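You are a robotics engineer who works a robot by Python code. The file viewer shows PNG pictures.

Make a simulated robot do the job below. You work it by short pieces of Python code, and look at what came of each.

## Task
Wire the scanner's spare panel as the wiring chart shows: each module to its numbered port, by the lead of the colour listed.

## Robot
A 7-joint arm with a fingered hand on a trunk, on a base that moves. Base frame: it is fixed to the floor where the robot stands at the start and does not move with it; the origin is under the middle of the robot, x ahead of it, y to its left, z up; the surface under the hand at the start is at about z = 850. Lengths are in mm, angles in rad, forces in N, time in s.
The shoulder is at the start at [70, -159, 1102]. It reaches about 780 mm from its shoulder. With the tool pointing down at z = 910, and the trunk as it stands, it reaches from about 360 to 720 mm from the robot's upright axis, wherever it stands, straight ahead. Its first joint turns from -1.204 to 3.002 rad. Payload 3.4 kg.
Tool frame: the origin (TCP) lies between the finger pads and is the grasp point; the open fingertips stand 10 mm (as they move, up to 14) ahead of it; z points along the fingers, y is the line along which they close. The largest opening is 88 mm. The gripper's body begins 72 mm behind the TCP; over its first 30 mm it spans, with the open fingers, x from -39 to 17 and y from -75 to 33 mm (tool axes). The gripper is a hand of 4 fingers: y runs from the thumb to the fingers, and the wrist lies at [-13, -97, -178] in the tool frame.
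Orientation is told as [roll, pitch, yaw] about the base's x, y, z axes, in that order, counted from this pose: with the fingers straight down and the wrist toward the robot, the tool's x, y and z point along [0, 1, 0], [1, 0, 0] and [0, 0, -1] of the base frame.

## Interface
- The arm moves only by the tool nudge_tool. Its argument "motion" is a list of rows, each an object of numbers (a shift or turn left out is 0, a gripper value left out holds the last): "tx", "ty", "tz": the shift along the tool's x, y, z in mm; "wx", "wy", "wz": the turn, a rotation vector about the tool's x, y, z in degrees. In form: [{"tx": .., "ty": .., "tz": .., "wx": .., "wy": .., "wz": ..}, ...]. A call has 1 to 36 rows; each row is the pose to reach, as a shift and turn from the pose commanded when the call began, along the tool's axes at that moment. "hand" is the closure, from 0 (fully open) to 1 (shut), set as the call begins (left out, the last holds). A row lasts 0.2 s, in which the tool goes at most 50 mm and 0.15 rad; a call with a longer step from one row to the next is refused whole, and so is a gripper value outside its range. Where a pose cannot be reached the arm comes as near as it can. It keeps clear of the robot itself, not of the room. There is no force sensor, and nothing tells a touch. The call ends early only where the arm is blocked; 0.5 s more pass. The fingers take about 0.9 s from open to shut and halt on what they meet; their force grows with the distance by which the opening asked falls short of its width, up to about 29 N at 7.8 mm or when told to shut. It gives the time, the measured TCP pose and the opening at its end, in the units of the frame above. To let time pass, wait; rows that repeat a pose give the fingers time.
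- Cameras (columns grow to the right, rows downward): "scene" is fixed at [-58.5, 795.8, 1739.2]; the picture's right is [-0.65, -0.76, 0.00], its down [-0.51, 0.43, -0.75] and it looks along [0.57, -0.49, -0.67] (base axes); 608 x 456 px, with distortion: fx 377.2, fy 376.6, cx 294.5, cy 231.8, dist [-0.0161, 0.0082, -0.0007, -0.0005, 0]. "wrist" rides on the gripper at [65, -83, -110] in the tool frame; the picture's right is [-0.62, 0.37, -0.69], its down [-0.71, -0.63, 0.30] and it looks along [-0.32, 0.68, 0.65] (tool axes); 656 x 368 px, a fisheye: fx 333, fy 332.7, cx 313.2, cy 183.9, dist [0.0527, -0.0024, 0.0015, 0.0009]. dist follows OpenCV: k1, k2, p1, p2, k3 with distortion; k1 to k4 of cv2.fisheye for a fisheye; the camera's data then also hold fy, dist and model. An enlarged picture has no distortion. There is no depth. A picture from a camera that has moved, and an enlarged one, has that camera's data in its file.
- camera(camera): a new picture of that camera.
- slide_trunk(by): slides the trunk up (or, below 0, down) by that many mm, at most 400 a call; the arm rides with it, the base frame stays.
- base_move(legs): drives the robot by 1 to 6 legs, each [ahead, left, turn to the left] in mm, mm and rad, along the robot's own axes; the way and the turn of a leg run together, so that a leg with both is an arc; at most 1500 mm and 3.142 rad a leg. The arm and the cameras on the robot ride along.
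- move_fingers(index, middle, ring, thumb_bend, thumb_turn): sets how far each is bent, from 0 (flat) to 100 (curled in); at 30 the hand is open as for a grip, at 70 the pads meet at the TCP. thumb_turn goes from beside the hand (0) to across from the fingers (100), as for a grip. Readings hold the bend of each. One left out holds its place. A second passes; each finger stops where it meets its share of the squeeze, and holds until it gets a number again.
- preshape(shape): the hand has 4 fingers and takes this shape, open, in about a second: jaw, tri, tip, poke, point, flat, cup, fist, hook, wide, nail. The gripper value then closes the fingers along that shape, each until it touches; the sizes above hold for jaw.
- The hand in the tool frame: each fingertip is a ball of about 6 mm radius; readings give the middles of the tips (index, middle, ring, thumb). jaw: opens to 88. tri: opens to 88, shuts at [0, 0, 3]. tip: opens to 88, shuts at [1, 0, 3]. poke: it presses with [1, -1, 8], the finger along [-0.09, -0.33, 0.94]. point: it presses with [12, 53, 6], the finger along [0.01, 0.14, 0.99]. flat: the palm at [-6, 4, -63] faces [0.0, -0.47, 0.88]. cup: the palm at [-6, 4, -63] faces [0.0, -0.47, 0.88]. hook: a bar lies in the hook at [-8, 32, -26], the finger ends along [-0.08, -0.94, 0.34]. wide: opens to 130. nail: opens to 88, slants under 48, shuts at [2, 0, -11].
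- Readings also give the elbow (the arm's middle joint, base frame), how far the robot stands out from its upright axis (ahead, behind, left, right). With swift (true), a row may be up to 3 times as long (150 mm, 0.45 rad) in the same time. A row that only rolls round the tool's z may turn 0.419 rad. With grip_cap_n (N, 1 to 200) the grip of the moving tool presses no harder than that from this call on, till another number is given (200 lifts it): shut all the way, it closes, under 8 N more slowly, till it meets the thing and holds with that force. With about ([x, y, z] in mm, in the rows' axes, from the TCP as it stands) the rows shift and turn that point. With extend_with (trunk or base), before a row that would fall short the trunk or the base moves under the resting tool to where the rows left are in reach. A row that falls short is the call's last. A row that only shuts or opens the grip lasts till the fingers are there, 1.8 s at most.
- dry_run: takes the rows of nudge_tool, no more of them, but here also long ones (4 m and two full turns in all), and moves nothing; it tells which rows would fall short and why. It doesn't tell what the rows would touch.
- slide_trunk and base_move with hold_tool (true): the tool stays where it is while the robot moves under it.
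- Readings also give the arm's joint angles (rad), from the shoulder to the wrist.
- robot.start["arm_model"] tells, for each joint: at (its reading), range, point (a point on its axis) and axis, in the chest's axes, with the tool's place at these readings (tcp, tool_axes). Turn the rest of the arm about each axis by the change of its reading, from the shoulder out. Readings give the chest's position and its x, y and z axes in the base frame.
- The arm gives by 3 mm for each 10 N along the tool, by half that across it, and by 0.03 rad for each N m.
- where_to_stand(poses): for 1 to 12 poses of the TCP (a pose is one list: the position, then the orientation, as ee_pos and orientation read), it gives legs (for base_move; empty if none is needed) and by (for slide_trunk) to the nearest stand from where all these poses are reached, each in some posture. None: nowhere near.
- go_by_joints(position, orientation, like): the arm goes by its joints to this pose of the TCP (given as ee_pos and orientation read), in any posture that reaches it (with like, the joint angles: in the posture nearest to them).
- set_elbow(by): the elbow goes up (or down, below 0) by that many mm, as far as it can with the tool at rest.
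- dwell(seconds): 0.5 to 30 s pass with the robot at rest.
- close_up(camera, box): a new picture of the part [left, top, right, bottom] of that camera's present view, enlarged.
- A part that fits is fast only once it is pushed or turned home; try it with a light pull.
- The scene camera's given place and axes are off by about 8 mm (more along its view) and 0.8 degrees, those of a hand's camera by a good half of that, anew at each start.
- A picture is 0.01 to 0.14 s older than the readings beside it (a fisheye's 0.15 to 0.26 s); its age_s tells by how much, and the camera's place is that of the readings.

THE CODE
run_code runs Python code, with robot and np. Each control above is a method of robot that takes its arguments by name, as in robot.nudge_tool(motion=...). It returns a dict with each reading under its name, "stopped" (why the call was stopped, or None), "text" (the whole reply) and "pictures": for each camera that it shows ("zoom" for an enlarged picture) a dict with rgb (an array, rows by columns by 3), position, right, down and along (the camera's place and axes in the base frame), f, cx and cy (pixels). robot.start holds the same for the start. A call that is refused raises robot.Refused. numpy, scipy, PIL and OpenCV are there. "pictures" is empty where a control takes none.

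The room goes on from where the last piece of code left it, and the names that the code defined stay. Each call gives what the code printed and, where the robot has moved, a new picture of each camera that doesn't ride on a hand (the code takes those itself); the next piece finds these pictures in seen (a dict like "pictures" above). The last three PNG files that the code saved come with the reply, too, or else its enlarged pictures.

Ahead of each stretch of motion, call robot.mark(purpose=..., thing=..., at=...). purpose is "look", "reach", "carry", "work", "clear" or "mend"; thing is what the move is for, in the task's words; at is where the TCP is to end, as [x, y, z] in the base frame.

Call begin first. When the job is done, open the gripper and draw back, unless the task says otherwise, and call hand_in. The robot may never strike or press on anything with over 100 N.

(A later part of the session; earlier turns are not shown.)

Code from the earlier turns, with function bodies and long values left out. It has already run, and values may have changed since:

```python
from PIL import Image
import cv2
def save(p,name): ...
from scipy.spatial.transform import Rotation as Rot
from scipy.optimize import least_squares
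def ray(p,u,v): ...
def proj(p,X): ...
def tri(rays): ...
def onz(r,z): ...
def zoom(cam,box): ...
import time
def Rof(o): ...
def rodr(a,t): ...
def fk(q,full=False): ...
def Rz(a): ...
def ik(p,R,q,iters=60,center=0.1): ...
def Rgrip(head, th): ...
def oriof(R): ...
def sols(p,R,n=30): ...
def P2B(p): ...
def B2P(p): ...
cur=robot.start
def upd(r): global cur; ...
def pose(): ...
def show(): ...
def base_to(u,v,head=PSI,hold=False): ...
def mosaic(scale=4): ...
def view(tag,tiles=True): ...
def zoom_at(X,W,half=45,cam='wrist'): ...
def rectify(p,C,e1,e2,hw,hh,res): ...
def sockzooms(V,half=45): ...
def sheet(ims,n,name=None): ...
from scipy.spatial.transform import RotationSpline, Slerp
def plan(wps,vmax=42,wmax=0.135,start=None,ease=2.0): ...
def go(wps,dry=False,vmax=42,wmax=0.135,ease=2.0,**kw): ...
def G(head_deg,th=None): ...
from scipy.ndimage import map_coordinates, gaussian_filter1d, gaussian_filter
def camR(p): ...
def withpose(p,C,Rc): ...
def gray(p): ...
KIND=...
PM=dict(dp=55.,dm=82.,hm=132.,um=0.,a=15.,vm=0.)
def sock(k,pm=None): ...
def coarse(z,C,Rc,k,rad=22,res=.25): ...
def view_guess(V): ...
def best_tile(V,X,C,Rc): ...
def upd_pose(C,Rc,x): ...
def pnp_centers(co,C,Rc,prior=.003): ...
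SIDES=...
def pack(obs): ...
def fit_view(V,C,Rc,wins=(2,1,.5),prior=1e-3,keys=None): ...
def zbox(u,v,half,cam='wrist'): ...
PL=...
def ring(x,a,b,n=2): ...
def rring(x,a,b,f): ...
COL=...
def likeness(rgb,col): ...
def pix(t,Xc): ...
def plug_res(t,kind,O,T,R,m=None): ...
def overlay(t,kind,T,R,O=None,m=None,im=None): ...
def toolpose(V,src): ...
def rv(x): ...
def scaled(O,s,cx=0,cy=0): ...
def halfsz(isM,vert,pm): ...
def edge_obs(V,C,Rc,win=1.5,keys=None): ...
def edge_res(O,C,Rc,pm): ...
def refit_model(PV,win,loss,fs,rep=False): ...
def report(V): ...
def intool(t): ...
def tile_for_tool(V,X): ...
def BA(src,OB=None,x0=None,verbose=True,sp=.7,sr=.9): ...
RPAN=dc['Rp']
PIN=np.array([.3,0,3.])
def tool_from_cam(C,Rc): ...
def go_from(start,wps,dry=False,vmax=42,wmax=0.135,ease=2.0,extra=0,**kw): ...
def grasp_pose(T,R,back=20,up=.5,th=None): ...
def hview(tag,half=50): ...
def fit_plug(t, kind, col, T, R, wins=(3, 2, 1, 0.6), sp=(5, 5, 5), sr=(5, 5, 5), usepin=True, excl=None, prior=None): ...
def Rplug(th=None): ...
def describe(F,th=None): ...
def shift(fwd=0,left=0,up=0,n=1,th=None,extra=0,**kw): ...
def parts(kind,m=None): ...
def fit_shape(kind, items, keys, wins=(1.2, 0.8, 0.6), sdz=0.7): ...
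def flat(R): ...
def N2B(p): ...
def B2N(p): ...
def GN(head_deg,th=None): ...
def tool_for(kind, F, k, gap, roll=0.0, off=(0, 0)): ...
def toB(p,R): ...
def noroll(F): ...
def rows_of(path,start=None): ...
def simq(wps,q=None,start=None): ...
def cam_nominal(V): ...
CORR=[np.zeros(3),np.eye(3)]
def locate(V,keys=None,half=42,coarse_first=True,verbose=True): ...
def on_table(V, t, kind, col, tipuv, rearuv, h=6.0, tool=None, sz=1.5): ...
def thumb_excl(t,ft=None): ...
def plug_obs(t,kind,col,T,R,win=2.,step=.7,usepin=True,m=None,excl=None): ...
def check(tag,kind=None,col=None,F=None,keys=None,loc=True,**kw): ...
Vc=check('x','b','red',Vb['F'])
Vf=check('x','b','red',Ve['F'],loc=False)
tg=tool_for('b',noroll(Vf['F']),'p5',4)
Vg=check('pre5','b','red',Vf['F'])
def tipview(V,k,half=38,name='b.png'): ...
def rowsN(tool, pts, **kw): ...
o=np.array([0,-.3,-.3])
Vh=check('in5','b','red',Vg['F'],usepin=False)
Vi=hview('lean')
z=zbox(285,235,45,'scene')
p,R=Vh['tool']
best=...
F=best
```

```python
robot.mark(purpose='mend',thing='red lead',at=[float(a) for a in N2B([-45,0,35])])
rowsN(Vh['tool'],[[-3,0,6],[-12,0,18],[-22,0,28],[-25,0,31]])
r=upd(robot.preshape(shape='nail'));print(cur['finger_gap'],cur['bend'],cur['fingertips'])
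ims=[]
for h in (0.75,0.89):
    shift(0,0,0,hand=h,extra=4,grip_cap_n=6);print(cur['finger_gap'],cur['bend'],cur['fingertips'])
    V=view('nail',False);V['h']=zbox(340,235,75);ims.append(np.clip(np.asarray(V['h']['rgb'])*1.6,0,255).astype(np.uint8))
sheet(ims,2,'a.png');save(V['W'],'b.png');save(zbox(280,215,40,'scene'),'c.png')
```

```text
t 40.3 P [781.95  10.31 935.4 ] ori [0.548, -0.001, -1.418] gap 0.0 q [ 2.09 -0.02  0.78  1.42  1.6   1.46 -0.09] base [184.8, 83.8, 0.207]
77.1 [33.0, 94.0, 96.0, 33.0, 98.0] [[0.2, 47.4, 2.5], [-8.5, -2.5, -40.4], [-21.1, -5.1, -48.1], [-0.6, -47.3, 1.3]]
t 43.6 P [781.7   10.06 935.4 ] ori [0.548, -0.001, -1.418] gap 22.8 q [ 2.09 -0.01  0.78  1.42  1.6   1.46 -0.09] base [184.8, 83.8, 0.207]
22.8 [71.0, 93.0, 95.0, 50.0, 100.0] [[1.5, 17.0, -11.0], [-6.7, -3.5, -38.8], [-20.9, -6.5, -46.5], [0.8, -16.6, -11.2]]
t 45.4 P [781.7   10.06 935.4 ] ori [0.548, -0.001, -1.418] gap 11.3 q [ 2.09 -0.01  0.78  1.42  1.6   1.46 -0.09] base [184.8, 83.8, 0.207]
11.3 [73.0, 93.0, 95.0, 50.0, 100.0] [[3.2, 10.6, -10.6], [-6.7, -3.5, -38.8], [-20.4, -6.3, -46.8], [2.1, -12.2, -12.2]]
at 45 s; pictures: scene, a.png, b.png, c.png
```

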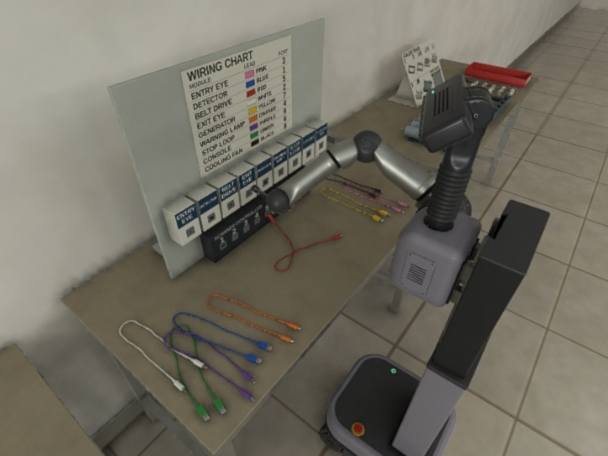

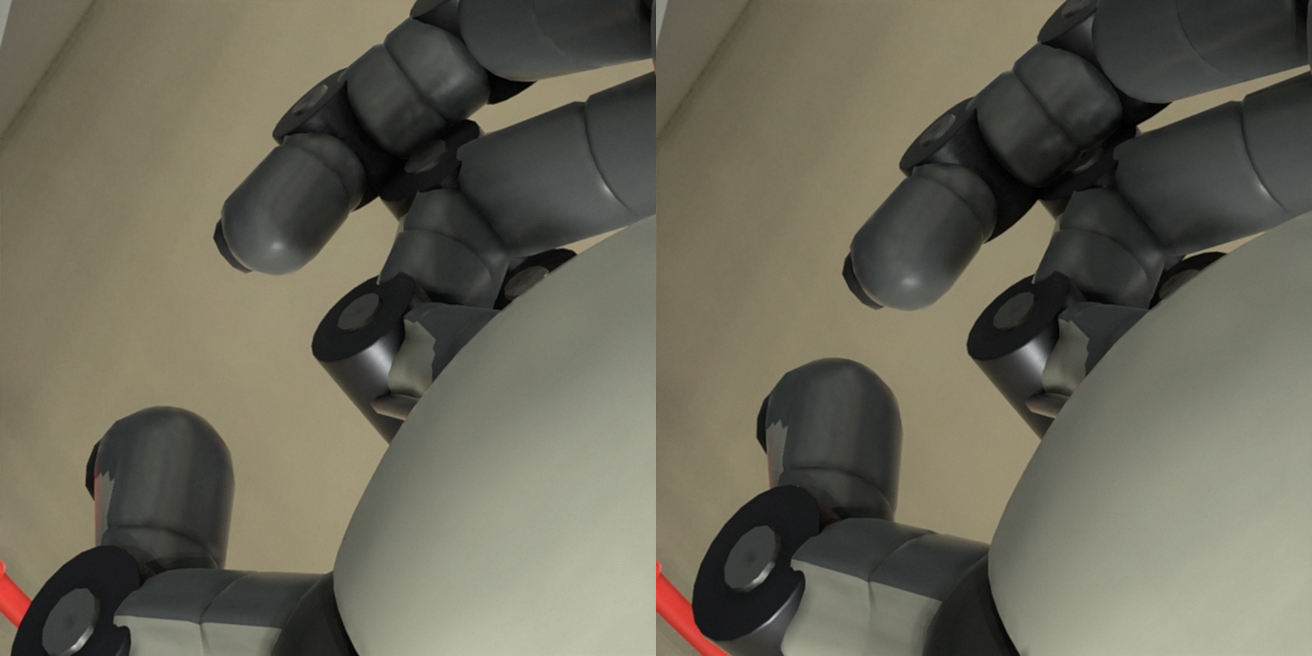

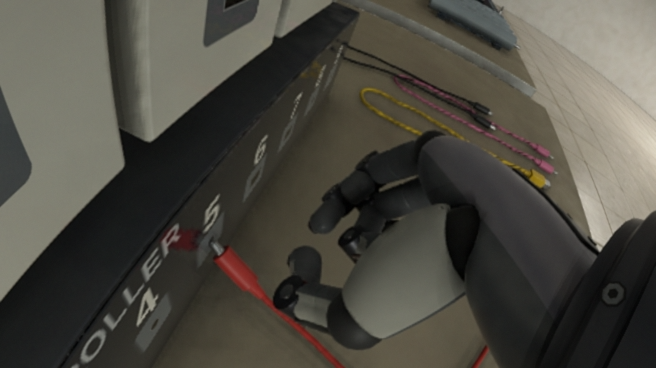

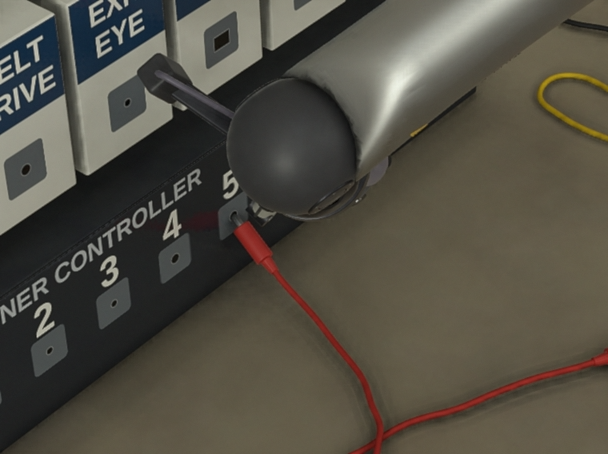

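```python
Fl=F;pl,Rl=Vh['tool'];Tl=pl+Rl@Fl['T'];dl=Rl@Fl['R'][:,0]
def Rdir(d):
    y=np.cross([0,0,1.],d);y/=np.linalg.norm(y);return np.stack([d,y,np.cross(d,y)],1)
q=intool(V['h']);o,d=ray(q,428,157);print('middle PIP',o+d*(-2-o[0])/d[0]);o,d=ray(q,362,312);print('middle DIP',o+d*(-2-o[0])/d[0]);o,d=ray(q,527,285);print('ring ?',o+d*(-16-o[0])/d[0])
upd(robot.preshape(shape='tip'))
Vj=check('x');
Rg=Rdir(dl)@Rplug().T;pg=Tl-dl*18.5-Rg@PIN;up=Rdir(dl)[:,2]
wp=[(pg+up*28,Rg),(pg,Rg)]
go_from(Vj['tool'],wp,dry=True,vmax=14,wmax=.1)
```

```text
middle PIP [ -2.    26.04 -27.1 ]
middle DIP [ -2.     3.23 -26.67]
ring ? [-16.    18.25 -32.85]
panel n 167 rms 0.22 sd [0.05 0.04 0.07] tool [-45.14   0.83  34.78] pin [-43.33   0.75  32.37] corr [ 0.54 -1.36 -1.27] [-0.07 -0.03 -0.34]
gap 78.6 [0.3, 48.1, 2.7] [1.9, -47.6, 2.5]
10 every row is in reach
fingertips at the last pose, as now bent (base frame): [[787.0, 123.0, 887.0], [745.0, 173.0, 901.0], [731.0, 175.0, 892.0], [781.0, 221.0, 888.0]]
at 48 s; pictures: scene, 257_zoom.png, 258_zoom.png, 259_zoom.png
```

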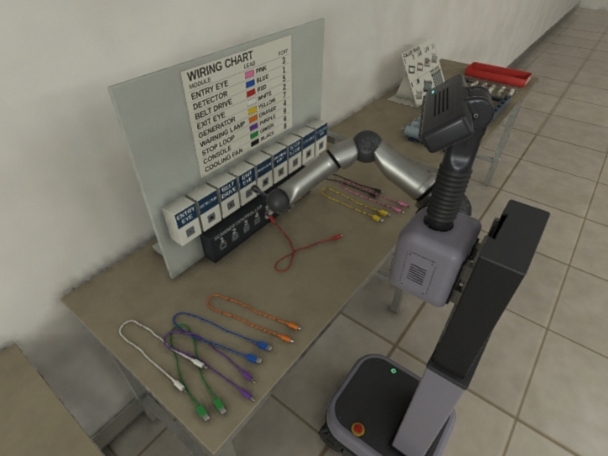

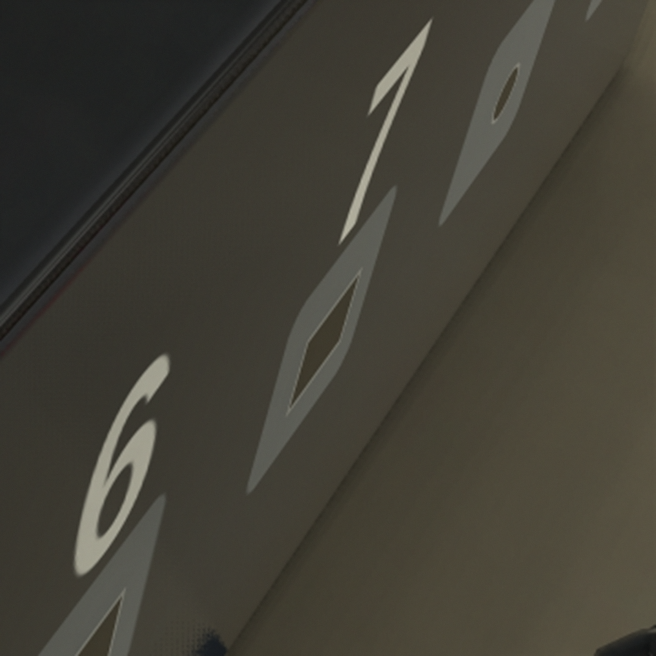

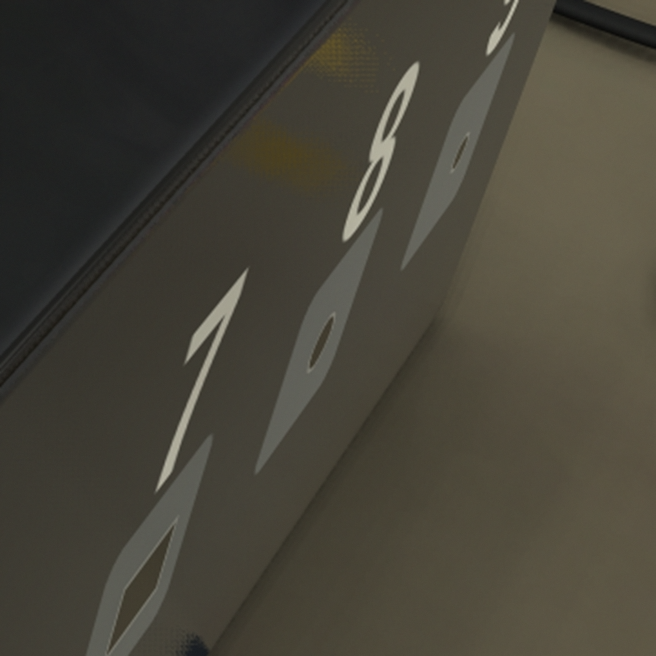

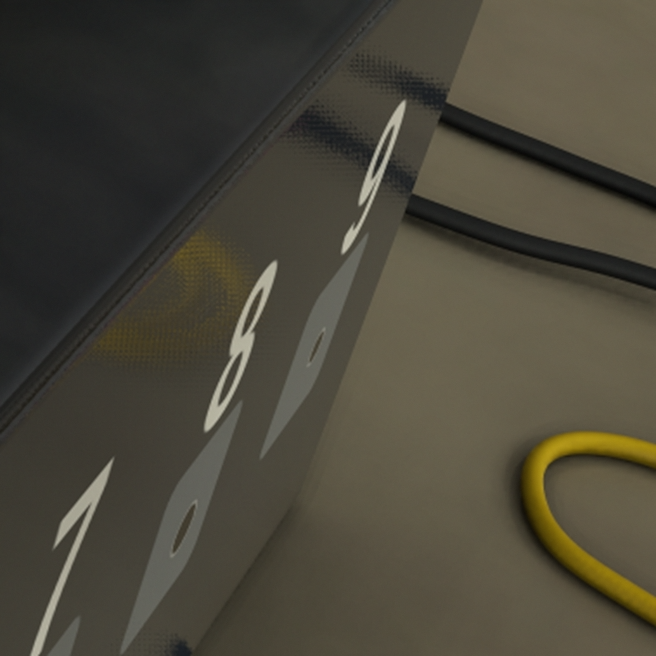

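```python
go_from(Vj['tool'],wp,vmax=14,wmax=.1,hand=0.72,extra=3)
Vk=check('air','b','red',dict(T=PIN+Rplug()@[18.5,0,0],R=Rplug()))
```

```text
13 rows; err [ 1.12  0.02 -0.32] [-0.23 -0.02 -0.12]
t 52.9 P [801.97  12.87 887.  ] ori [1.07, -0.002, -1.526] gap 25.1 q [ 1.89 -0.21  0.6   1.37  1.29  1.5   0.56] base [184.8, 83.8, 0.207]
panel n 171 rms 0.21 sd [0.03 0.01 0.03] tool [-24.91   3.17 -12.99] pin [-22.16   2.77 -14.17] corr [2.22 0.03 0.22] [ 0.19  0.03 -0.36]
front from pinch (fwd,left,up) [17.55  0.87  1.28] axis at pinch [0.31 0.25] yaw 1.8 pitch(up) 3.4 roll -0.1 n 146 rms 0.22 sd [0.04 0.11 0.18]
plug front [-7.51  1.49 -4.45] tip [0.13 0.66 0.48] dir [47.95 -5.22 30.94]
gap 25.1 [0.1, 18.0, 2.8] [-0.2, -18.7, 1.3]
at 53 s; pictures: scene, a.png
```

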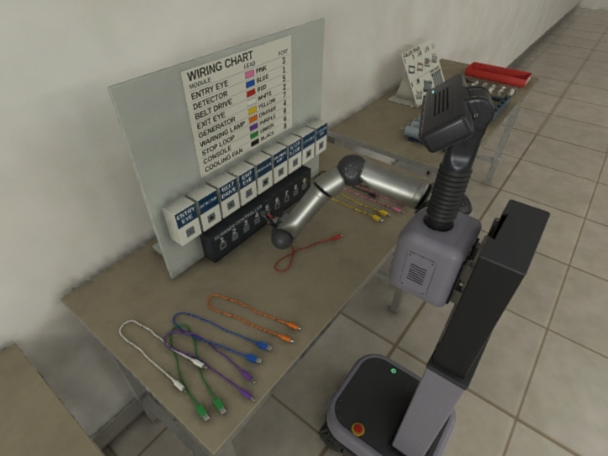

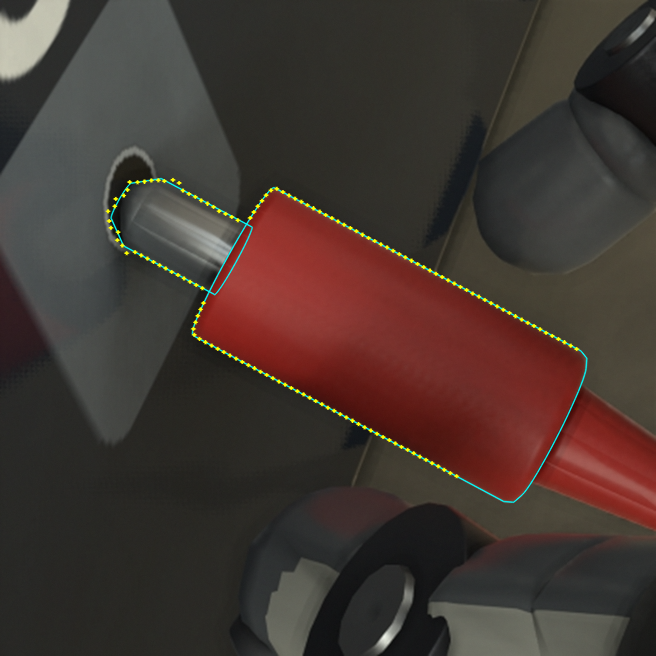

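```python
shift(0,0,0,hand=1.0,grip_cap_n=6,extra=5)
Vl=check('air','b','red',Vk['F']);ims=[Vl['F']['im']]
if Vl['F']['n']>60:
    Fh=noroll(Vl['F']);p,R=Vl['tool'];tg=tool_for('b',Fh,'p5',2.5)
    tip=Fh['T']+Fh['R'][:,0]*9.1;sl=Slerp([0,1],Rot.from_matrix(np.array([R,tg[1]])))
    wp=[(np.array(x)-sl(a).as_matrix()@tip,sl(a).as_matrix()) for a,x in [(0.05,[-3,.5,-.5]),(.35,[-5,0,0]),(.7,[-5,0,0])]]+[tg]
    go_from(Vl['tool'],wp,vmax=6,wmax=.08,extra=3)
    Vm=check('pre','b','red',Vl['F']);ims.append(Vm['F']['im'])
sheet(ims,2,'a.png')
```

```text
t 55.2 P [801.83  12.7  887.  ] ori [1.068, -0.002, -1.526] gap 8.1 q [ 1.89 -0.21  0.6   1.37  1.29  1.5   0.56] base [184.8, 83.8, 0.207]
panel n 174 rms 0.27 sd [0.04 0.01 0.03] tool [-25.03   3.08 -13.11] pin [-22.28   2.69 -14.28] corr [ 2.17 -0.07  0.16] [ 0.21  0.01 -0.31]
front from pinch (fwd,left,up) [17.52  1.2   1.93] axis at pinch [0.56 0.76] yaw 2.1 pitch(up) 3.8 roll -0.1 n 123 rms 0.33 sd [0.04 0.13 0.21]
plug front [-7.93  1.79 -4.02] tip [-0.32  1.01  0.98] dir [47.73 -4.89 31.32]
gap 8.1 [0.9, 9.2, 4.2] [-0.4, -9.9, 2.2]
13 rows; err [-1.13 -0.13 -0.19] [ 0.34 -0.08 -0.18]
t 57.9 P [794.78   9.13 901.7 ] ori [0.49, 0.001, -1.422] gap 8.5 q [ 1.97 -0.02  0.78  1.29  1.58  1.45 -0.16] base [184.8, 83.8, 0.207]
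panel n 6 rms 0.17 sd [0.31 0.6  0.58] tool [-31.48   5.97   4.64] pin [-29.84   5.9    2.11] corr [ 2.17 -0.07  0.16] [ 0.21  0.01 -0.31]
front from pinch (fwd,left,up) [17.91  1.95  2.25] axis at pinch [0.3  0.33] yaw 5.3 pitch(up) 6.1 roll -0.3 n 99 rms 0.56 sd [0.04 0.18 0.3 ]
plug front [-11.74   7.15   2.85] tip [-2.63  7.64  3.06] dir [57.21  3.02  1.29]
gap 8.5 [2.0, 9.1, 4.0] [-0.2, -11.8, 2.1]
at 58 s; pictures: scene, a.png
```

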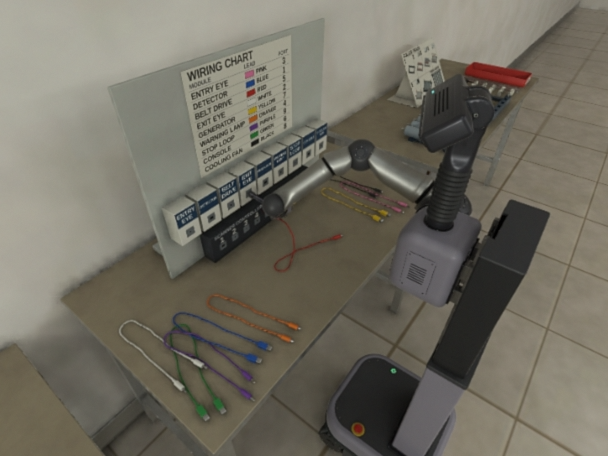

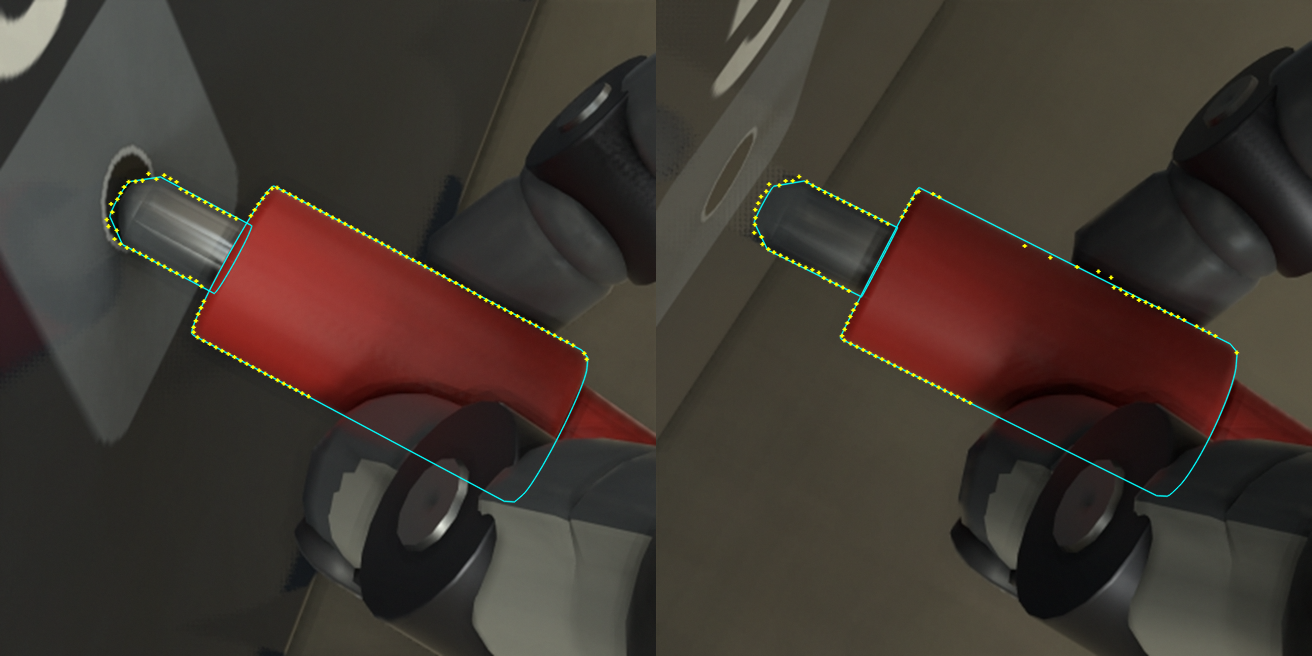

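```python
def edge_obs(V,C,Rc,win=1.5,keys=None):
    obs=[]
    for k in (keys or KIND):
        t=best_tile(V,sock(k),C,Rc)
        if t is None: continue
        p=withpose(t,C,Rc); g=gray(t); H,Wd=g.shape; rgb=t['rgb']
        for si,(n,e) in enumerate(SIDES):
            for s in np.arange(-9,9.1,2.):
                if k[0]=='p' and si==2 and abs(s)<8: continue
                X=sock(k)+n*halfsz(k[0]=='m',si>1,PM)+e*s
                u0,u1,u2=proj(p,np.array([X,X+e,X+n]))
                tg=(u1-u0); tl=np.linalg.norm(tg); tg/=tl; nn=np.array([-tg[1],tg[0]]); sc=(u2-u0)@nn
                if sc<0: nn=-nn; sc=-sc
                if sc<.45: continue
                wpx=max(win*sc,3.5*win**.5); ss=np.arange(-wpx-3,wpx+3.01,.25); ts=np.linspace(-1,1,7)*tl*.9
                U=u0+ss[:,None,None]*nn+ts[None,:,None]*tg
                if U.min()<1 or U[...,0].max()>Wd-2 or U[...,1].max()>H-2: continue
                pr=map_coordinates(g,[U[...,1],U[...,0]],order=1).mean(1)
                gr=gaussian_filter1d(pr,3.2,order=1)*(1 if k[0]=='m' else -1)
                idx=np.arange(13,len(ss)-13);inn=pr[idx-10];out=pr[idx+10]
                ok=(gr[idx]>=gr[idx-1])&(gr[idx]>=gr[idx+1])&(inn>35)&(inn<135)
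                ok&=((inn/out>1.1)&(inn/out<2.8)) if k[0]=='p' else ((out/inn>1.2)&(out/inn<2.8))
                if not ok.any(): continue
                j=idx[np.argmax(gr[idx]*ok)]
                dj=.5*(gr[j-1]-gr[j+1])/(gr[j-1]-2*gr[j]+gr[j+1]-1e-9)
                uv=u0+(ss[j]+dj*.25)*nn
                ci=rgb[int(round(uv[1]-nn[1]*3)),int(round(uv[0]-nn[0]*3))].astype(float)
                if (ci.max()-ci.min())/ci.max()>.25: continue
                d=np.array([(uv[0]-t['cx'])/t['f'],(uv[1]-t['cy'])/t['f'],1]); dn=np.linalg.norm(d)
                obs.append((k,si,d/dn,t['f']*dn**1.5))
    return obs
def fit_view(V,C,Rc,wins=(2,1,.5),prior=1e-3,keys=None):
    C0,R0_=C,Rc;x=np.zeros(6)
    for win in wins:
        ob=edge_obs(V,*upd_pose(C0,R0_,x),win,keys)
        if len(ob)<6: V['C'],V['Rc'],V['cov']=C0,R0_,np.eye(6)*9;V['O']=None;return 0,9.
        O=pack(ob);fs=max(.4,win*.7)
        def f(x):
            q=edge_res(O,*upd_pose(C0,R0_,x),PM)/fs; return np.r_[q/(1+q*q)**.36,x*prior*[1,1,1,2,2,2]]
        s=least_squares(f,x);x=s.x
    C,Rc=upd_pose(C0,R0_,x);V['O']=O;V['C']=C;V['Rc']=Rc;r=edge_res(O,C,Rc,PM)
    V['cov']=np.linalg.inv(s.jac.T@s.jac)
    return int((abs(r)<1).sum()),np.median(abs(r))*1.48
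def locate(V,keys=None,half=42,coarse_first=False,verbose=True,maxd=520):
    Cb,Rb=cam_nominal(V); C0,R0_=B2N(Cb),RPAN.T@Rb
    C,Rc=C0+CORR[0],CORR[1]@R0_
    if 'z' not in V:
        V['z']={}
        for k in (keys or KIND):
            if np.linalg.norm(sock(k)-C)>maxd: continue
            z=zoom_at(sock(k),withpose(V['W'],C,Rc),half) if Rc[:,2]@(sock(k)-C)>0 else None
            if z is not None: V['z'][k]=z
    res=[]
    starts=[(C,Rc)]
    for attempt in range(2):
        for s0 in starts:
            n,rms=fit_view(V,*s0,wins=(5,3,1.5,.7),prior=.1,keys=list(V['z']));res.append((n,rms,{k:V[k] for k in('C','Rc','cov','O')}))
        if attempt==0 and (coarse_first or not(n>70 and rms<.5)):
            co={}
            for k in V['z']:
                t=best_tile(V,sock(k),C,Rc)
                if t is None: continue
                mx,d,off=coarse(t,C,Rc,k,rad=22)
                if mx>.62 and abs(off).max()<21.5: co[k]=d
            starts=[(C+d,Rc) for d in ([3,0,0],[-3,0,0],[0,0,4],[0,0,-4])]+([pnp_centers(co,C,Rc,.05)] if len(co)>=2 else [])
        else: break
    n,rms,b=max(res,key=lambda r:r[0]);V.update(b);V['n']=n;V['rms']=rms
    V['tool']=tool_from_cam(V['C'],V['Rc'])
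    dp_,dR=V['C']-C0,V['Rc']@R0_.T
    if verbose: print('panel n',n,'rms %.2f'%rms,'sd',np.sqrt(np.diag(V['cov']))[:3],'tool',V['tool'][0],'corr',dp_,np.degrees(Rot.from_matrix(dR).as_rotvec()))
    if n>60 and rms<.6: CORR[:]=[dp_,dR]
    return V['tool']
def likeness(rgb,col):
    rgb=np.asarray(rgb,float)
    c=np.array(COL[col],float);c/=c.sum(); ch=rgb/(rgb.sum(-1,keepdims=True)+1); t=np.array([.36,.345,.295])
    dv=c-t; s=((ch-t)@dv)/(dv@dv); off=np.linalg.norm((ch-t)-s[...,None]*dv,axis=-1)/np.linalg.norm(dv)
    return np.clip(s*1.6,0,1)*(off<.7)
def check(tag,kind=None,col=None,F=None,keys=None,loc=True,**kw):
    V=hview(tag)
    if loc: locate(V,keys);p,R=V['tool']
    if F is not None:
        V['F']=fit_plug(V['h'],kind,col,F['T'],F['R'],excl=thumb_excl(V['h']),**kw);describe(V['F']);Image.fromarray(V['F']['im']).save('a.png')
        if loc: print('plug front',p+R@V['F']['T'],'tip',p+R@(V['F']['T']+V['F']['R'][:,0]*PL[kind]['l']),'dir',R@V['F']['R'][:,0]*57.3)
    else: Image.fromarray(np.asarray(V['W']['rgb']).astype(np.uint8)).save('a.png')
    print('gap',cur['finger_gap'],cur['fingertips'][0],cur['fingertips'][3])
    return V
Vm=check('pre','b','red',Vl['F'])
```

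```text
panel n 100 rms 0.21 sd [ 0.15  0.32 10.  ] tool [-32.45  -0.61   3.52] corr [ 0.29 -0.06  0.16] [-0.29  0.06 -0.39]
front from pinch (fwd,left,up) [17.87  2.08  2.47] axis at pinch [0.43 0.56] yaw 5.3 pitch(up) 6.1 roll -0.3 n 123 rms 0.27 sd [0.04 0.13 0.22]
plug front [-12.7    0.66   2.28] tip [-3.59  1.12  2.64] dir [57.18  2.92  2.25]
gap 8.5 [2.0, 9.1, 4.0] [-0.2, -11.8, 2.1]
at 58 s; pictures: a.png
```

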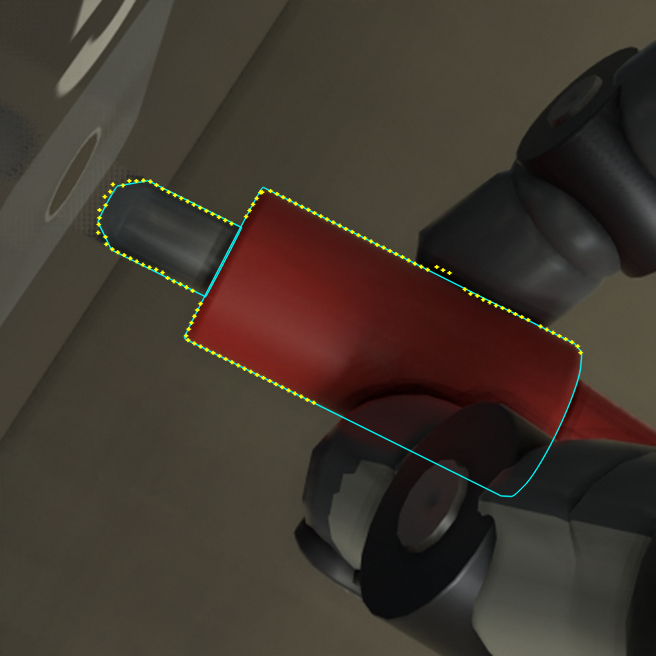

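```python
def coarse_grid(V,C,Rc,ru=6,rv_=6,su=.5,sv=1.5):
    g=np.array([[a,b,c] for a in np.arange(-ru,ru+.01,su) for b in np.arange(-rv_,rv_+.01,sv) for c in np.arange(-rv_,rv_+.01,sv)]);tot=np.zeros(len(g))
    for k,t in V['z'].items():
        if 'gx' not in t:
            lg=gaussian_filter(np.log(gray(t)+10),2.2);t['gy'],t['gx']=np.gradient(lg)
        X=[];E=[];N=[]
        for si,(n,e) in enumerate(SIDES):
            for s in (-9,-3,3,9):
                X.append(sock(k)+n*halfsz(k[0]=='m',si>1,PM)+e*s);E.append(e);N.append(n)
        X,E,N=map(np.array,(X,E,N));p=withpose(t,C,Rc);u0=proj(p,X);tg=proj(p,X+E)-u0;tg/=np.linalg.norm(tg,axis=1)[:,None];nn=np.stack([-tg[:,1],tg[:,0]],1);nn*=np.sign(((proj(p,X+N)-u0)*nn).sum(1))[:,None]
        U=proj(p,(X[None]-g[:,None]).reshape(-1,3)).reshape(len(g),-1,2)
        gv=map_coordinates(t['gx'],[U[...,1],U[...,0]],order=1)*nn[:,0]+map_coordinates(t['gy'],[U[...,1],U[...,0]],order=1)*nn[:,1]
        tot+=np.clip(gv*(1 if k[0]=='m' else -1),-.005,.025).sum(1)
    o=np.argsort(-tot);return [C+g[i] for i in o[:1]],tot[o[0]]
def locate(V,keys=None,half=42,verbose=True,maxd=520,wide=False):
    Cb,Rb=cam_nominal(V); C0,R0_=B2N(Cb),RPAN.T@Rb
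    C,Rc=C0+CORR[0],CORR[1]@R0_
    if 'z' not in V:
        V['z']={}
        for k in (keys or KIND):
            if np.linalg.norm(sock(k)-C)>maxd: continue
            z=zoom_at(sock(k),withpose(V['W'],C,Rc),half) if Rc[:,2]@(sock(k)-C)>0 else None
            if z is not None: V['z'][k]=z
    res=[]
    for ru,rv_,yaws in ([(5,6,(0,))] if not wide else [])+[(12,12,(0,-.4,.4))]:
        for yw in yaws:
            R1=Rz(np.radians(yw))@Rc;cs,sc=coarse_grid(V,C,R1,ru,rv_,.5 if ru<8 else .75,1.5 if ru<8 else 2)
            n,rms=fit_view(V,cs[0],R1,wins=(4,2,1,.7),prior=.1,keys=list(V['z']));res.append((n,rms,{k:V[k] for k in('C','Rc','cov','O')}))
        if n>70 and rms<.5 and np.sqrt(np.diag(V['cov']))[:3].max()<1: break
    n,rms,b=max(res,key=lambda r:r[0]);V.update(b);V['n']=n;V['rms']=rms;sd=np.sqrt(np.diag(V['cov']))[:3]
    V['tool']=tool_from_cam(V['C'],V['Rc']);V['ok']=n>50 and rms<.6 and sd.max()<1.2
    dp_,dR=V['C']-C0,V['Rc']@R0_.T
    if verbose: print('panel n',n,'rms %.2f'%rms,'sd',sd,'tool',V['tool'][0],'corr',dp_,np.degrees(Rot.from_matrix(dR).as_rotvec()),'' if V['ok'] else 'POOR')
    if V['ok']: CORR[:]=[dp_,dR]
    return V['tool']
t0=time.time();Vm=check('pre','b','red',Vm['F']);print(time.time()-t0)
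for V in (Vg,Vh,Vk,Vc): locate(V)
locate(Vm)
```

```text
panel n 183 rms 0.18 sd [0.06 0.06 0.1 ] tool [-32.44  -0.62   1.12] corr [ 0.4  -0.55 -1.94] [-0.07  0.1  -0.38] 
front from pinch (fwd,left,up) [17.88  2.09  2.48] axis at pinch [0.41 0.53] yaw 5.4 pitch(up) 6.2 roll -0.4 n 124 rms 0.29 sd [0.05 0.13 0.22]
plug front [-12.69   0.66  -0.12] tip [-3.57  1.14  0.25] dir [57.17  2.99  2.33]
gap 8.5 [2.0, 9.1, 4.0] [-0.2, -11.8, 2.1]
13.846278667449951
panel n 180 rms 0.21 sd [0.06 0.05 0.09] tool [-35.12   1.18   4.22] corr [ 1.43 -0.04 -0.42] [ 0.05  0.09 -0.31] 
panel n 176 rms 0.17 sd [0.05 0.08 0.13] tool [-19.79   0.34   4.29] corr [ 1.08 -0.83 -2.03] [-0.04  0.05 -0.24] 
panel n 161 rms 0.23 sd [0.07 0.02 0.06] tool [-24.92   3.21 -12.97] corr [2.19 0.08 0.23] [ 0.19  0.02 -0.36] 
panel n 119 rms 0.30 sd [0.05 0.03 0.06] tool [-46.19  -2.44 -40.4 ] corr [ 0.78 -0.31 -1.38] [-0.02  0.09 -0.43] 
panel n 183 rms 0.18 sd [0.06 0.06 0.1 ] tool [-32.44  -0.62   1.12] corr [ 0.4  -0.55 -1.94] [-0.07  0.1  -0.38]
at 58 s; pictures: a.png
```

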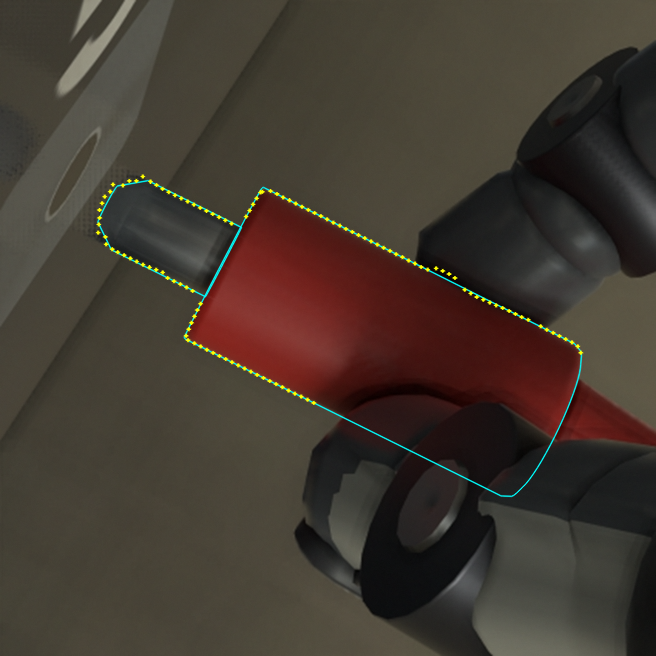

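```python
def aim(V,kind,k,gap,via=None,off=(0,0),roll=0.,rest=3,**kw):
    F=V['F'] if kind=='u' else noroll(V['F']);tg=tool_for(kind,F,k,gap,roll=roll,off=off)
    wp=([tool_for(kind,F,k,via,roll=roll,off=off)] if via is not None else [])+[tg]
    return go_from(V['tool'],wp,vmax=kw.pop('vmax',3),wmax=.06,ease=.6,extra=rest,**kw)
robot.mark(purpose='work',thing='red lead',at=[float(a) for a in N2B([-19,0,2])])
aim(Vm,'b','p5',-1.0,via=2)
Vn=check('s1','b','red',Vm['F']);ims=[Vn['F']['im']]
rowsN(Vn['tool'],[[1.2,0,0],[2.5,0,0],[2.5,0,0],[2.5,0,0],[2.5,0,0]])
Vo=check('s2','b','red',Vn['F']);ims.append(Vo['F']['im'])
sheet(ims,2,'a.png')
```

```text
6 rows; err [-1.21 -0.29 -0.32] [-0.1   0.08  0.24]
t 59.2 P [798.15   9.16 902.3 ] ori [0.448, -0.002, -1.47] gap 8.5 q [ 1.93 -0.05  0.79  1.18  1.63  1.5  -0.23] base [184.8, 83.8, 0.207]
panel n 139 rms 0.20 sd [0.05 0.19 0.24] tool [-28.06  -0.08   2.2 ] corr [ 0.43 -0.49 -2.07] [-0.17  0.01 -0.37] 
front from pinch (fwd,left,up) [17.3   2.27  2.77] axis at pinch [0.53 0.42] yaw 5.8 pitch(up) 7.7 roll -0.4 n 120 rms 0.44 sd [0.06 0.15 0.24]
plug front [-8.86  0.47  0.45] tip [0.27 0.57 0.67] dir [57.28  0.59  1.34]
gap 8.5 [2.0, 9.1, 4.0] [-0.4, -9.8, 2.4]
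t 60.3 P [800.74   9.86 903.2 ] ori [0.452, -0.002, -1.468] gap 8.5 q [ 1.93 -0.06  0.79  1.17  1.62  1.5  -0.23] base [184.7, 83.7, 0.207]
panel n 139 rms 0.21 sd [0.05 0.2  0.24] tool [-26.19   0.19   2.91] corr [ 2.27 -0.94 -1.81] [-0.03 -0.01 -0.36] 
front from pinch (fwd,left,up) [16.98  2.27  2.51] axis at pinch [0.44 0.24] yaw 6.1 pitch(up) 7.6 roll -0.4 n 110 rms 0.41 sd [0.07 0.14 0.23]
plug front [-7.34  0.81  1.02] tip [1.79 0.98 1.26] dir [57.27  1.09  1.48]
gap 8.5 [0.9, 9.2, 4.6] [-0.4, -9.8, 2.4]
at 60 s; pictures: scene, a.png
```

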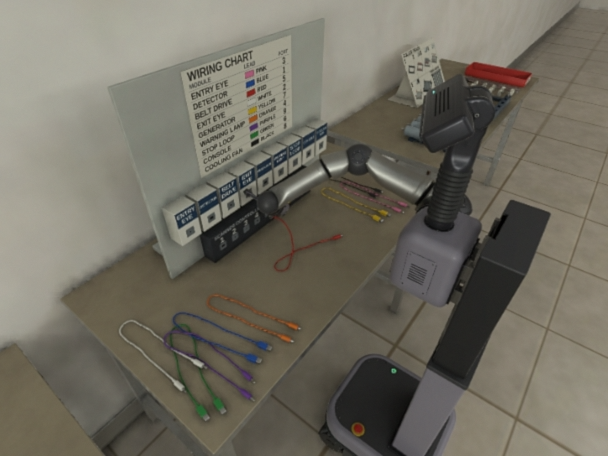

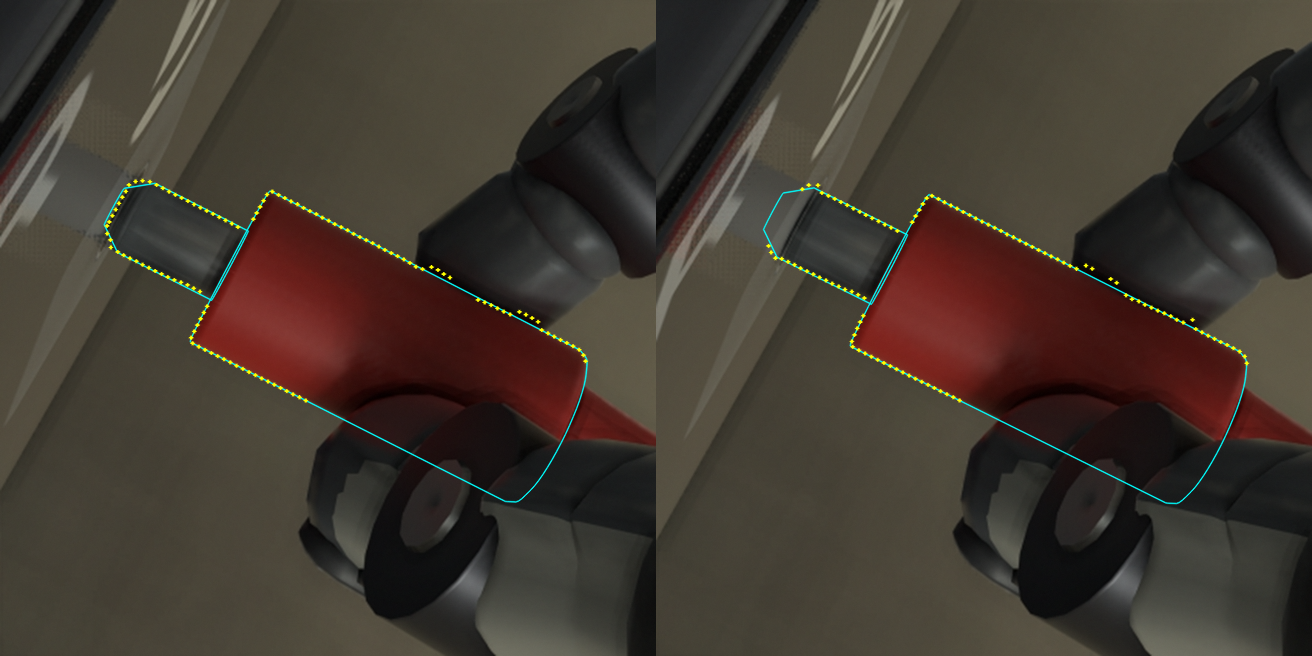

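```python
def pivot(V,deg,d=(0,0,0),n=4,rest=3,**kw):
    p,R=V['tool'];c=p+R@PIN;path=[]
    for k in range(1,n+1):
        R2=R@rv([0,-np.radians(deg)*k/n,0]);path.append((c+np.array(d)*k/n-R2@PIN,R2))
    rows=rows_of(path,(p,R));rows+=[rows[-1]]*rest
    upd(robot.nudge_tool(motion=rows,**kw));show();return path[-1]
p,R=Vo['tool'];print((R@rv([0,-.2,0]))[:,2],R[:,2])
```

```text
[ 0.25 -0.02 -0.97] [ 0.43 -0.04 -0.9 ]
at 60 s; pictures: none, as the robot has not moved
```

```python
def pivot(V,deg,d=(0,0,0),n=4,rest=3,**kw):
    p,R=V['tool'];c=p+R@PIN;path=[]
    for k in range(1,n+1):
        R2=R@rv([0,np.radians(deg)*k/n,0]);path.append((c+np.array(d)*k/n-R2@PIN,R2))
    rows=rows_of(path,(p,R));rows+=[rows[-1]]*rest
    upd(robot.nudge_tool(motion=rows,**kw));show();return path[-1]
p0,R0_=Vo['tool'];p1,R1=pivot(Vo,12)
Fg=dict(T=R1.T@(p0+R0_@Vo['F']['T']-p1),R=R1.T@R0_@Vo['F']['R'])
Vp=check('s3','b','red',Fg,usepin=False);tipview(Vp,'p5')
```

```text
t 61.8 P [800.84   9.84 902.8 ] ori [0.66, -0.003, -1.476] gap 8.5 q [ 1.97 -0.07  0.74  1.32  1.5   1.45  0.04] base [184.8, 83.8, 0.207]
panel n 176 rms 0.31 sd [0.07 0.05 0.09] tool [-25.96   0.2    2.61] corr [ 1.37  0.04 -0.97] [ 0.13  0.09 -0.32] 
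front from pinch (fwd,left,up) [16.78  2.16 -1.4 ] axis at pinch [0.82 0.74] yaw 4.6 pitch(up) -7.2 roll 0.7 n 73 rms 0.24 sd [0.07 0.16 0.25]
plug front [-6.93  0.56  0.68] tip [2.2  0.42 0.43] dir [57.27 -0.87 -1.57]
gap 8.5 [0.9, 9.2, 4.6] [-0.3, -11.7, 1.8]
at 62 s; pictures: scene, a.png, b.png
```

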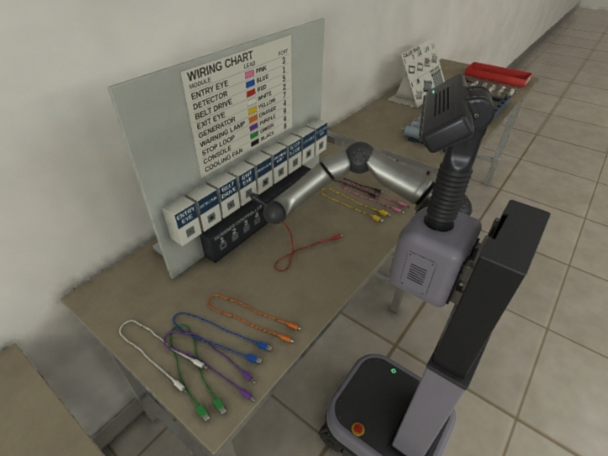

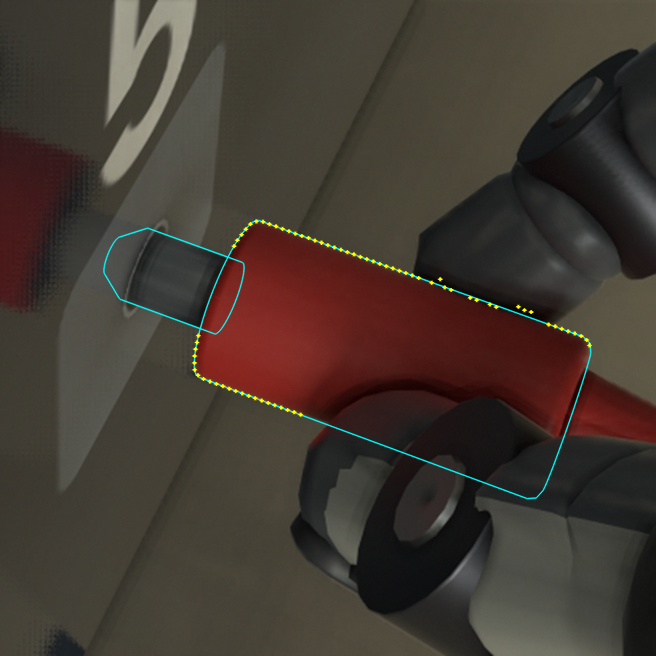

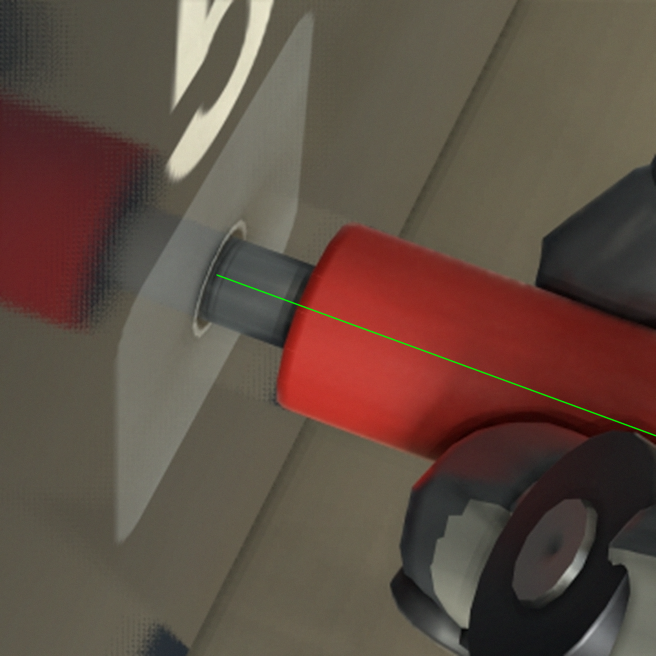

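```python
rowsN(Vp['tool'],[[1,-.2,-.3],[2,-.4,-.6],[3,-.4,-.6],[3,-.4,-.6],[3,-.4,-.6],[3,-.4,-.6]],grip_cap_n=10)
Vq=check('s4','b','red',Vp['F'],usepin=False)
```

```text
t 63.1 P [802.72   9.56 902.3 ] ori [0.66, -0.003, -1.476] gap 8.3 q [ 1.97 -0.07  0.73  1.31  1.5   1.44  0.04] base [184.7, 83.7, 0.207]
panel n 177 rms 0.26 sd [0.06 0.05 0.1 ] tool [-24.54  -0.47   2.08] corr [ 1.25  0.05 -1.04] [ 0.1  -0.06 -0.36] 
front from pinch (fwd,left,up) [16.17  2.53 -1.19] axis at pinch [1.2  0.66] yaw 4.7 pitch(up) -6.5 roll 0.7 n 76 rms 0.18 sd [0.06 0.15 0.24]
plug front [-6.09  0.32  0.33] tip [3.04 0.2  0.21] dir [57.29 -0.74 -0.73]
gap 8.3 [1.8, 8.5, 2.2] [-0.3, -11.7, 1.8]
at 63 s; pictures: scene, a.png
```

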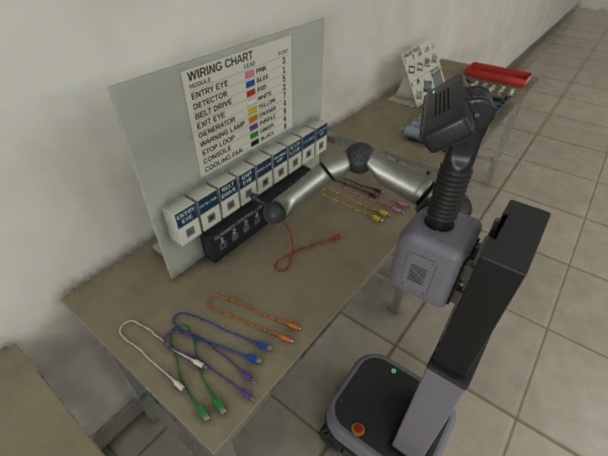

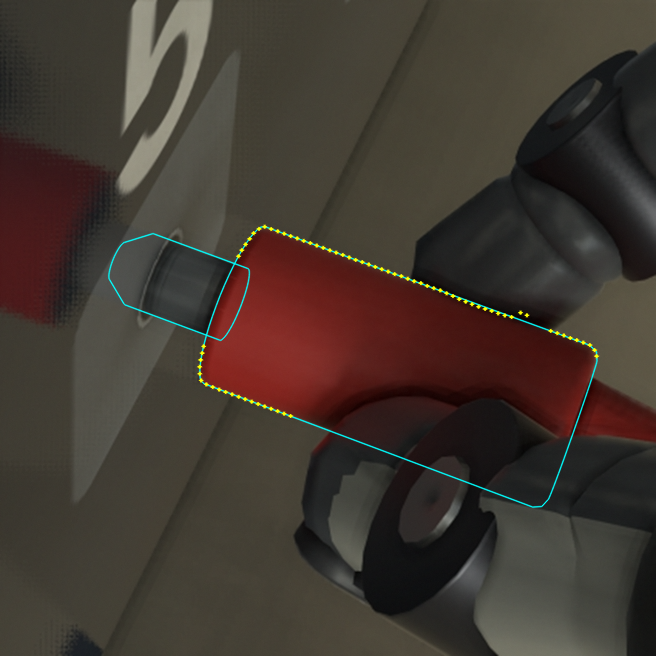

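```python
rowsN(Vq['tool'],[[0,0,0],[1.3,0,0],[2.6,0,0],[4,0,0],[4,0,0],[4,0,0],[4,0,0]],grip_cap_n=18)
Vr=check('s5','b','red',Vq['F'],usepin=False)
```

```text
t 64.6 P [804.74   8.94 903.5 ] ori [0.659, -0.005, -1.476] gap 6.7 q [ 1.96 -0.07  0.73  1.29  1.5   1.44  0.03] base [184.7, 83.7, 0.207]
panel n 172 rms 0.18 sd [0.06 0.06 0.11] tool [-22.47  -0.23   3.21] corr [ 0.57 -0.95 -1.68] [ 0.12 -0.02 -0.32] 
front from pinch (fwd,left,up) [15.25  2.3  -1.91] axis at pinch [1.14 0.23] yaw 4.3 pitch(up) -8.0 roll 0.6 n 73 rms 0.24 sd [0.07 0.16 0.25]
plug front [-4.9   0.42  0.64] tip [4.23 0.24 0.29] dir [57.25 -1.08 -2.24]
gap 6.7 [0.9, 7.5, 2.5] [-1.2, -10.8, 1.3]
at 65 s; pictures: scene, a.png
```

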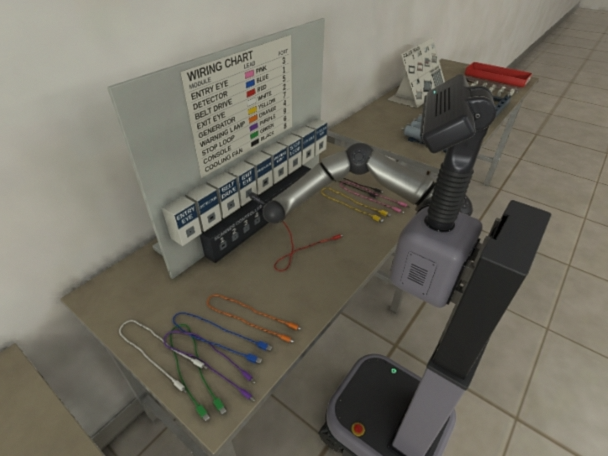

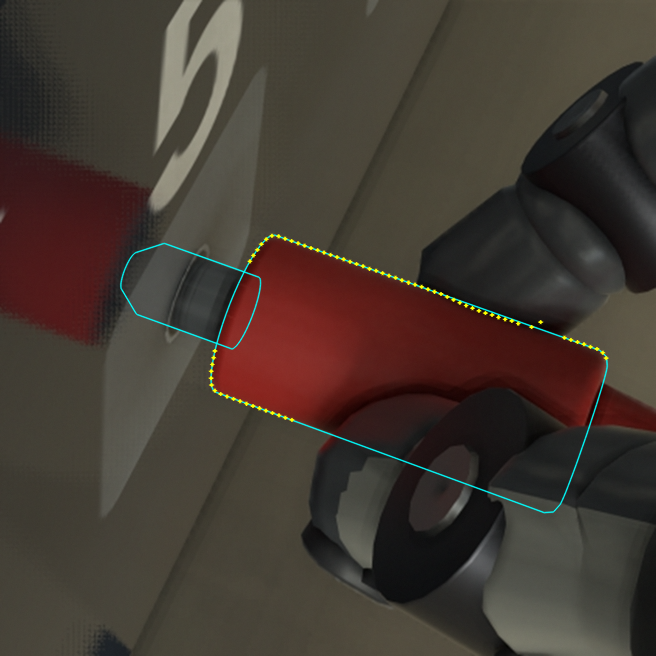

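```python
rowsN(Vr['tool'],[[0,-.3,-.8],[1.3,-.5,-1.3],[2.6,-.5,-1.5],[4,-.5,-1.8],[4,-.5,-1.8],[4,-.5,-1.8],[4,-.5,-1.8]],grip_cap_n=26)
Vs=check('s6','b','red',Vr['F'],usepin=False)
```

```text
t 66.1 P [809.04  10.   901.2 ] ori [0.66, -0.005, -1.476] gap 5.2 q [ 1.95 -0.08  0.73  1.26  1.5   1.44  0.01] base [184.8, 83.8, 0.207]
panel n 166 rms 0.17 sd [0.06 0.06 0.14] tool [-17.92  -0.32   2.08] corr [ 0.18 -0.82 -2.15] [ 0.13  0.08 -0.32] 
front from pinch (fwd,left,up) [15.14  2.29 -1.01] axis at pinch [0.85 0.35] yaw 5.5 pitch(up) -5.1 roll 0.8 n 76 rms 0.26 sd [0.06 0.16 0.25]
plug front [-0.55  0.34  0.41] tip [8.59 0.35 0.51] dir [57.3   0.05  0.65]
gap 5.2 [0.9, 7.5, 2.5] [-1.3, -8.9, 2.2]
at 66 s; pictures: scene, a.png
```

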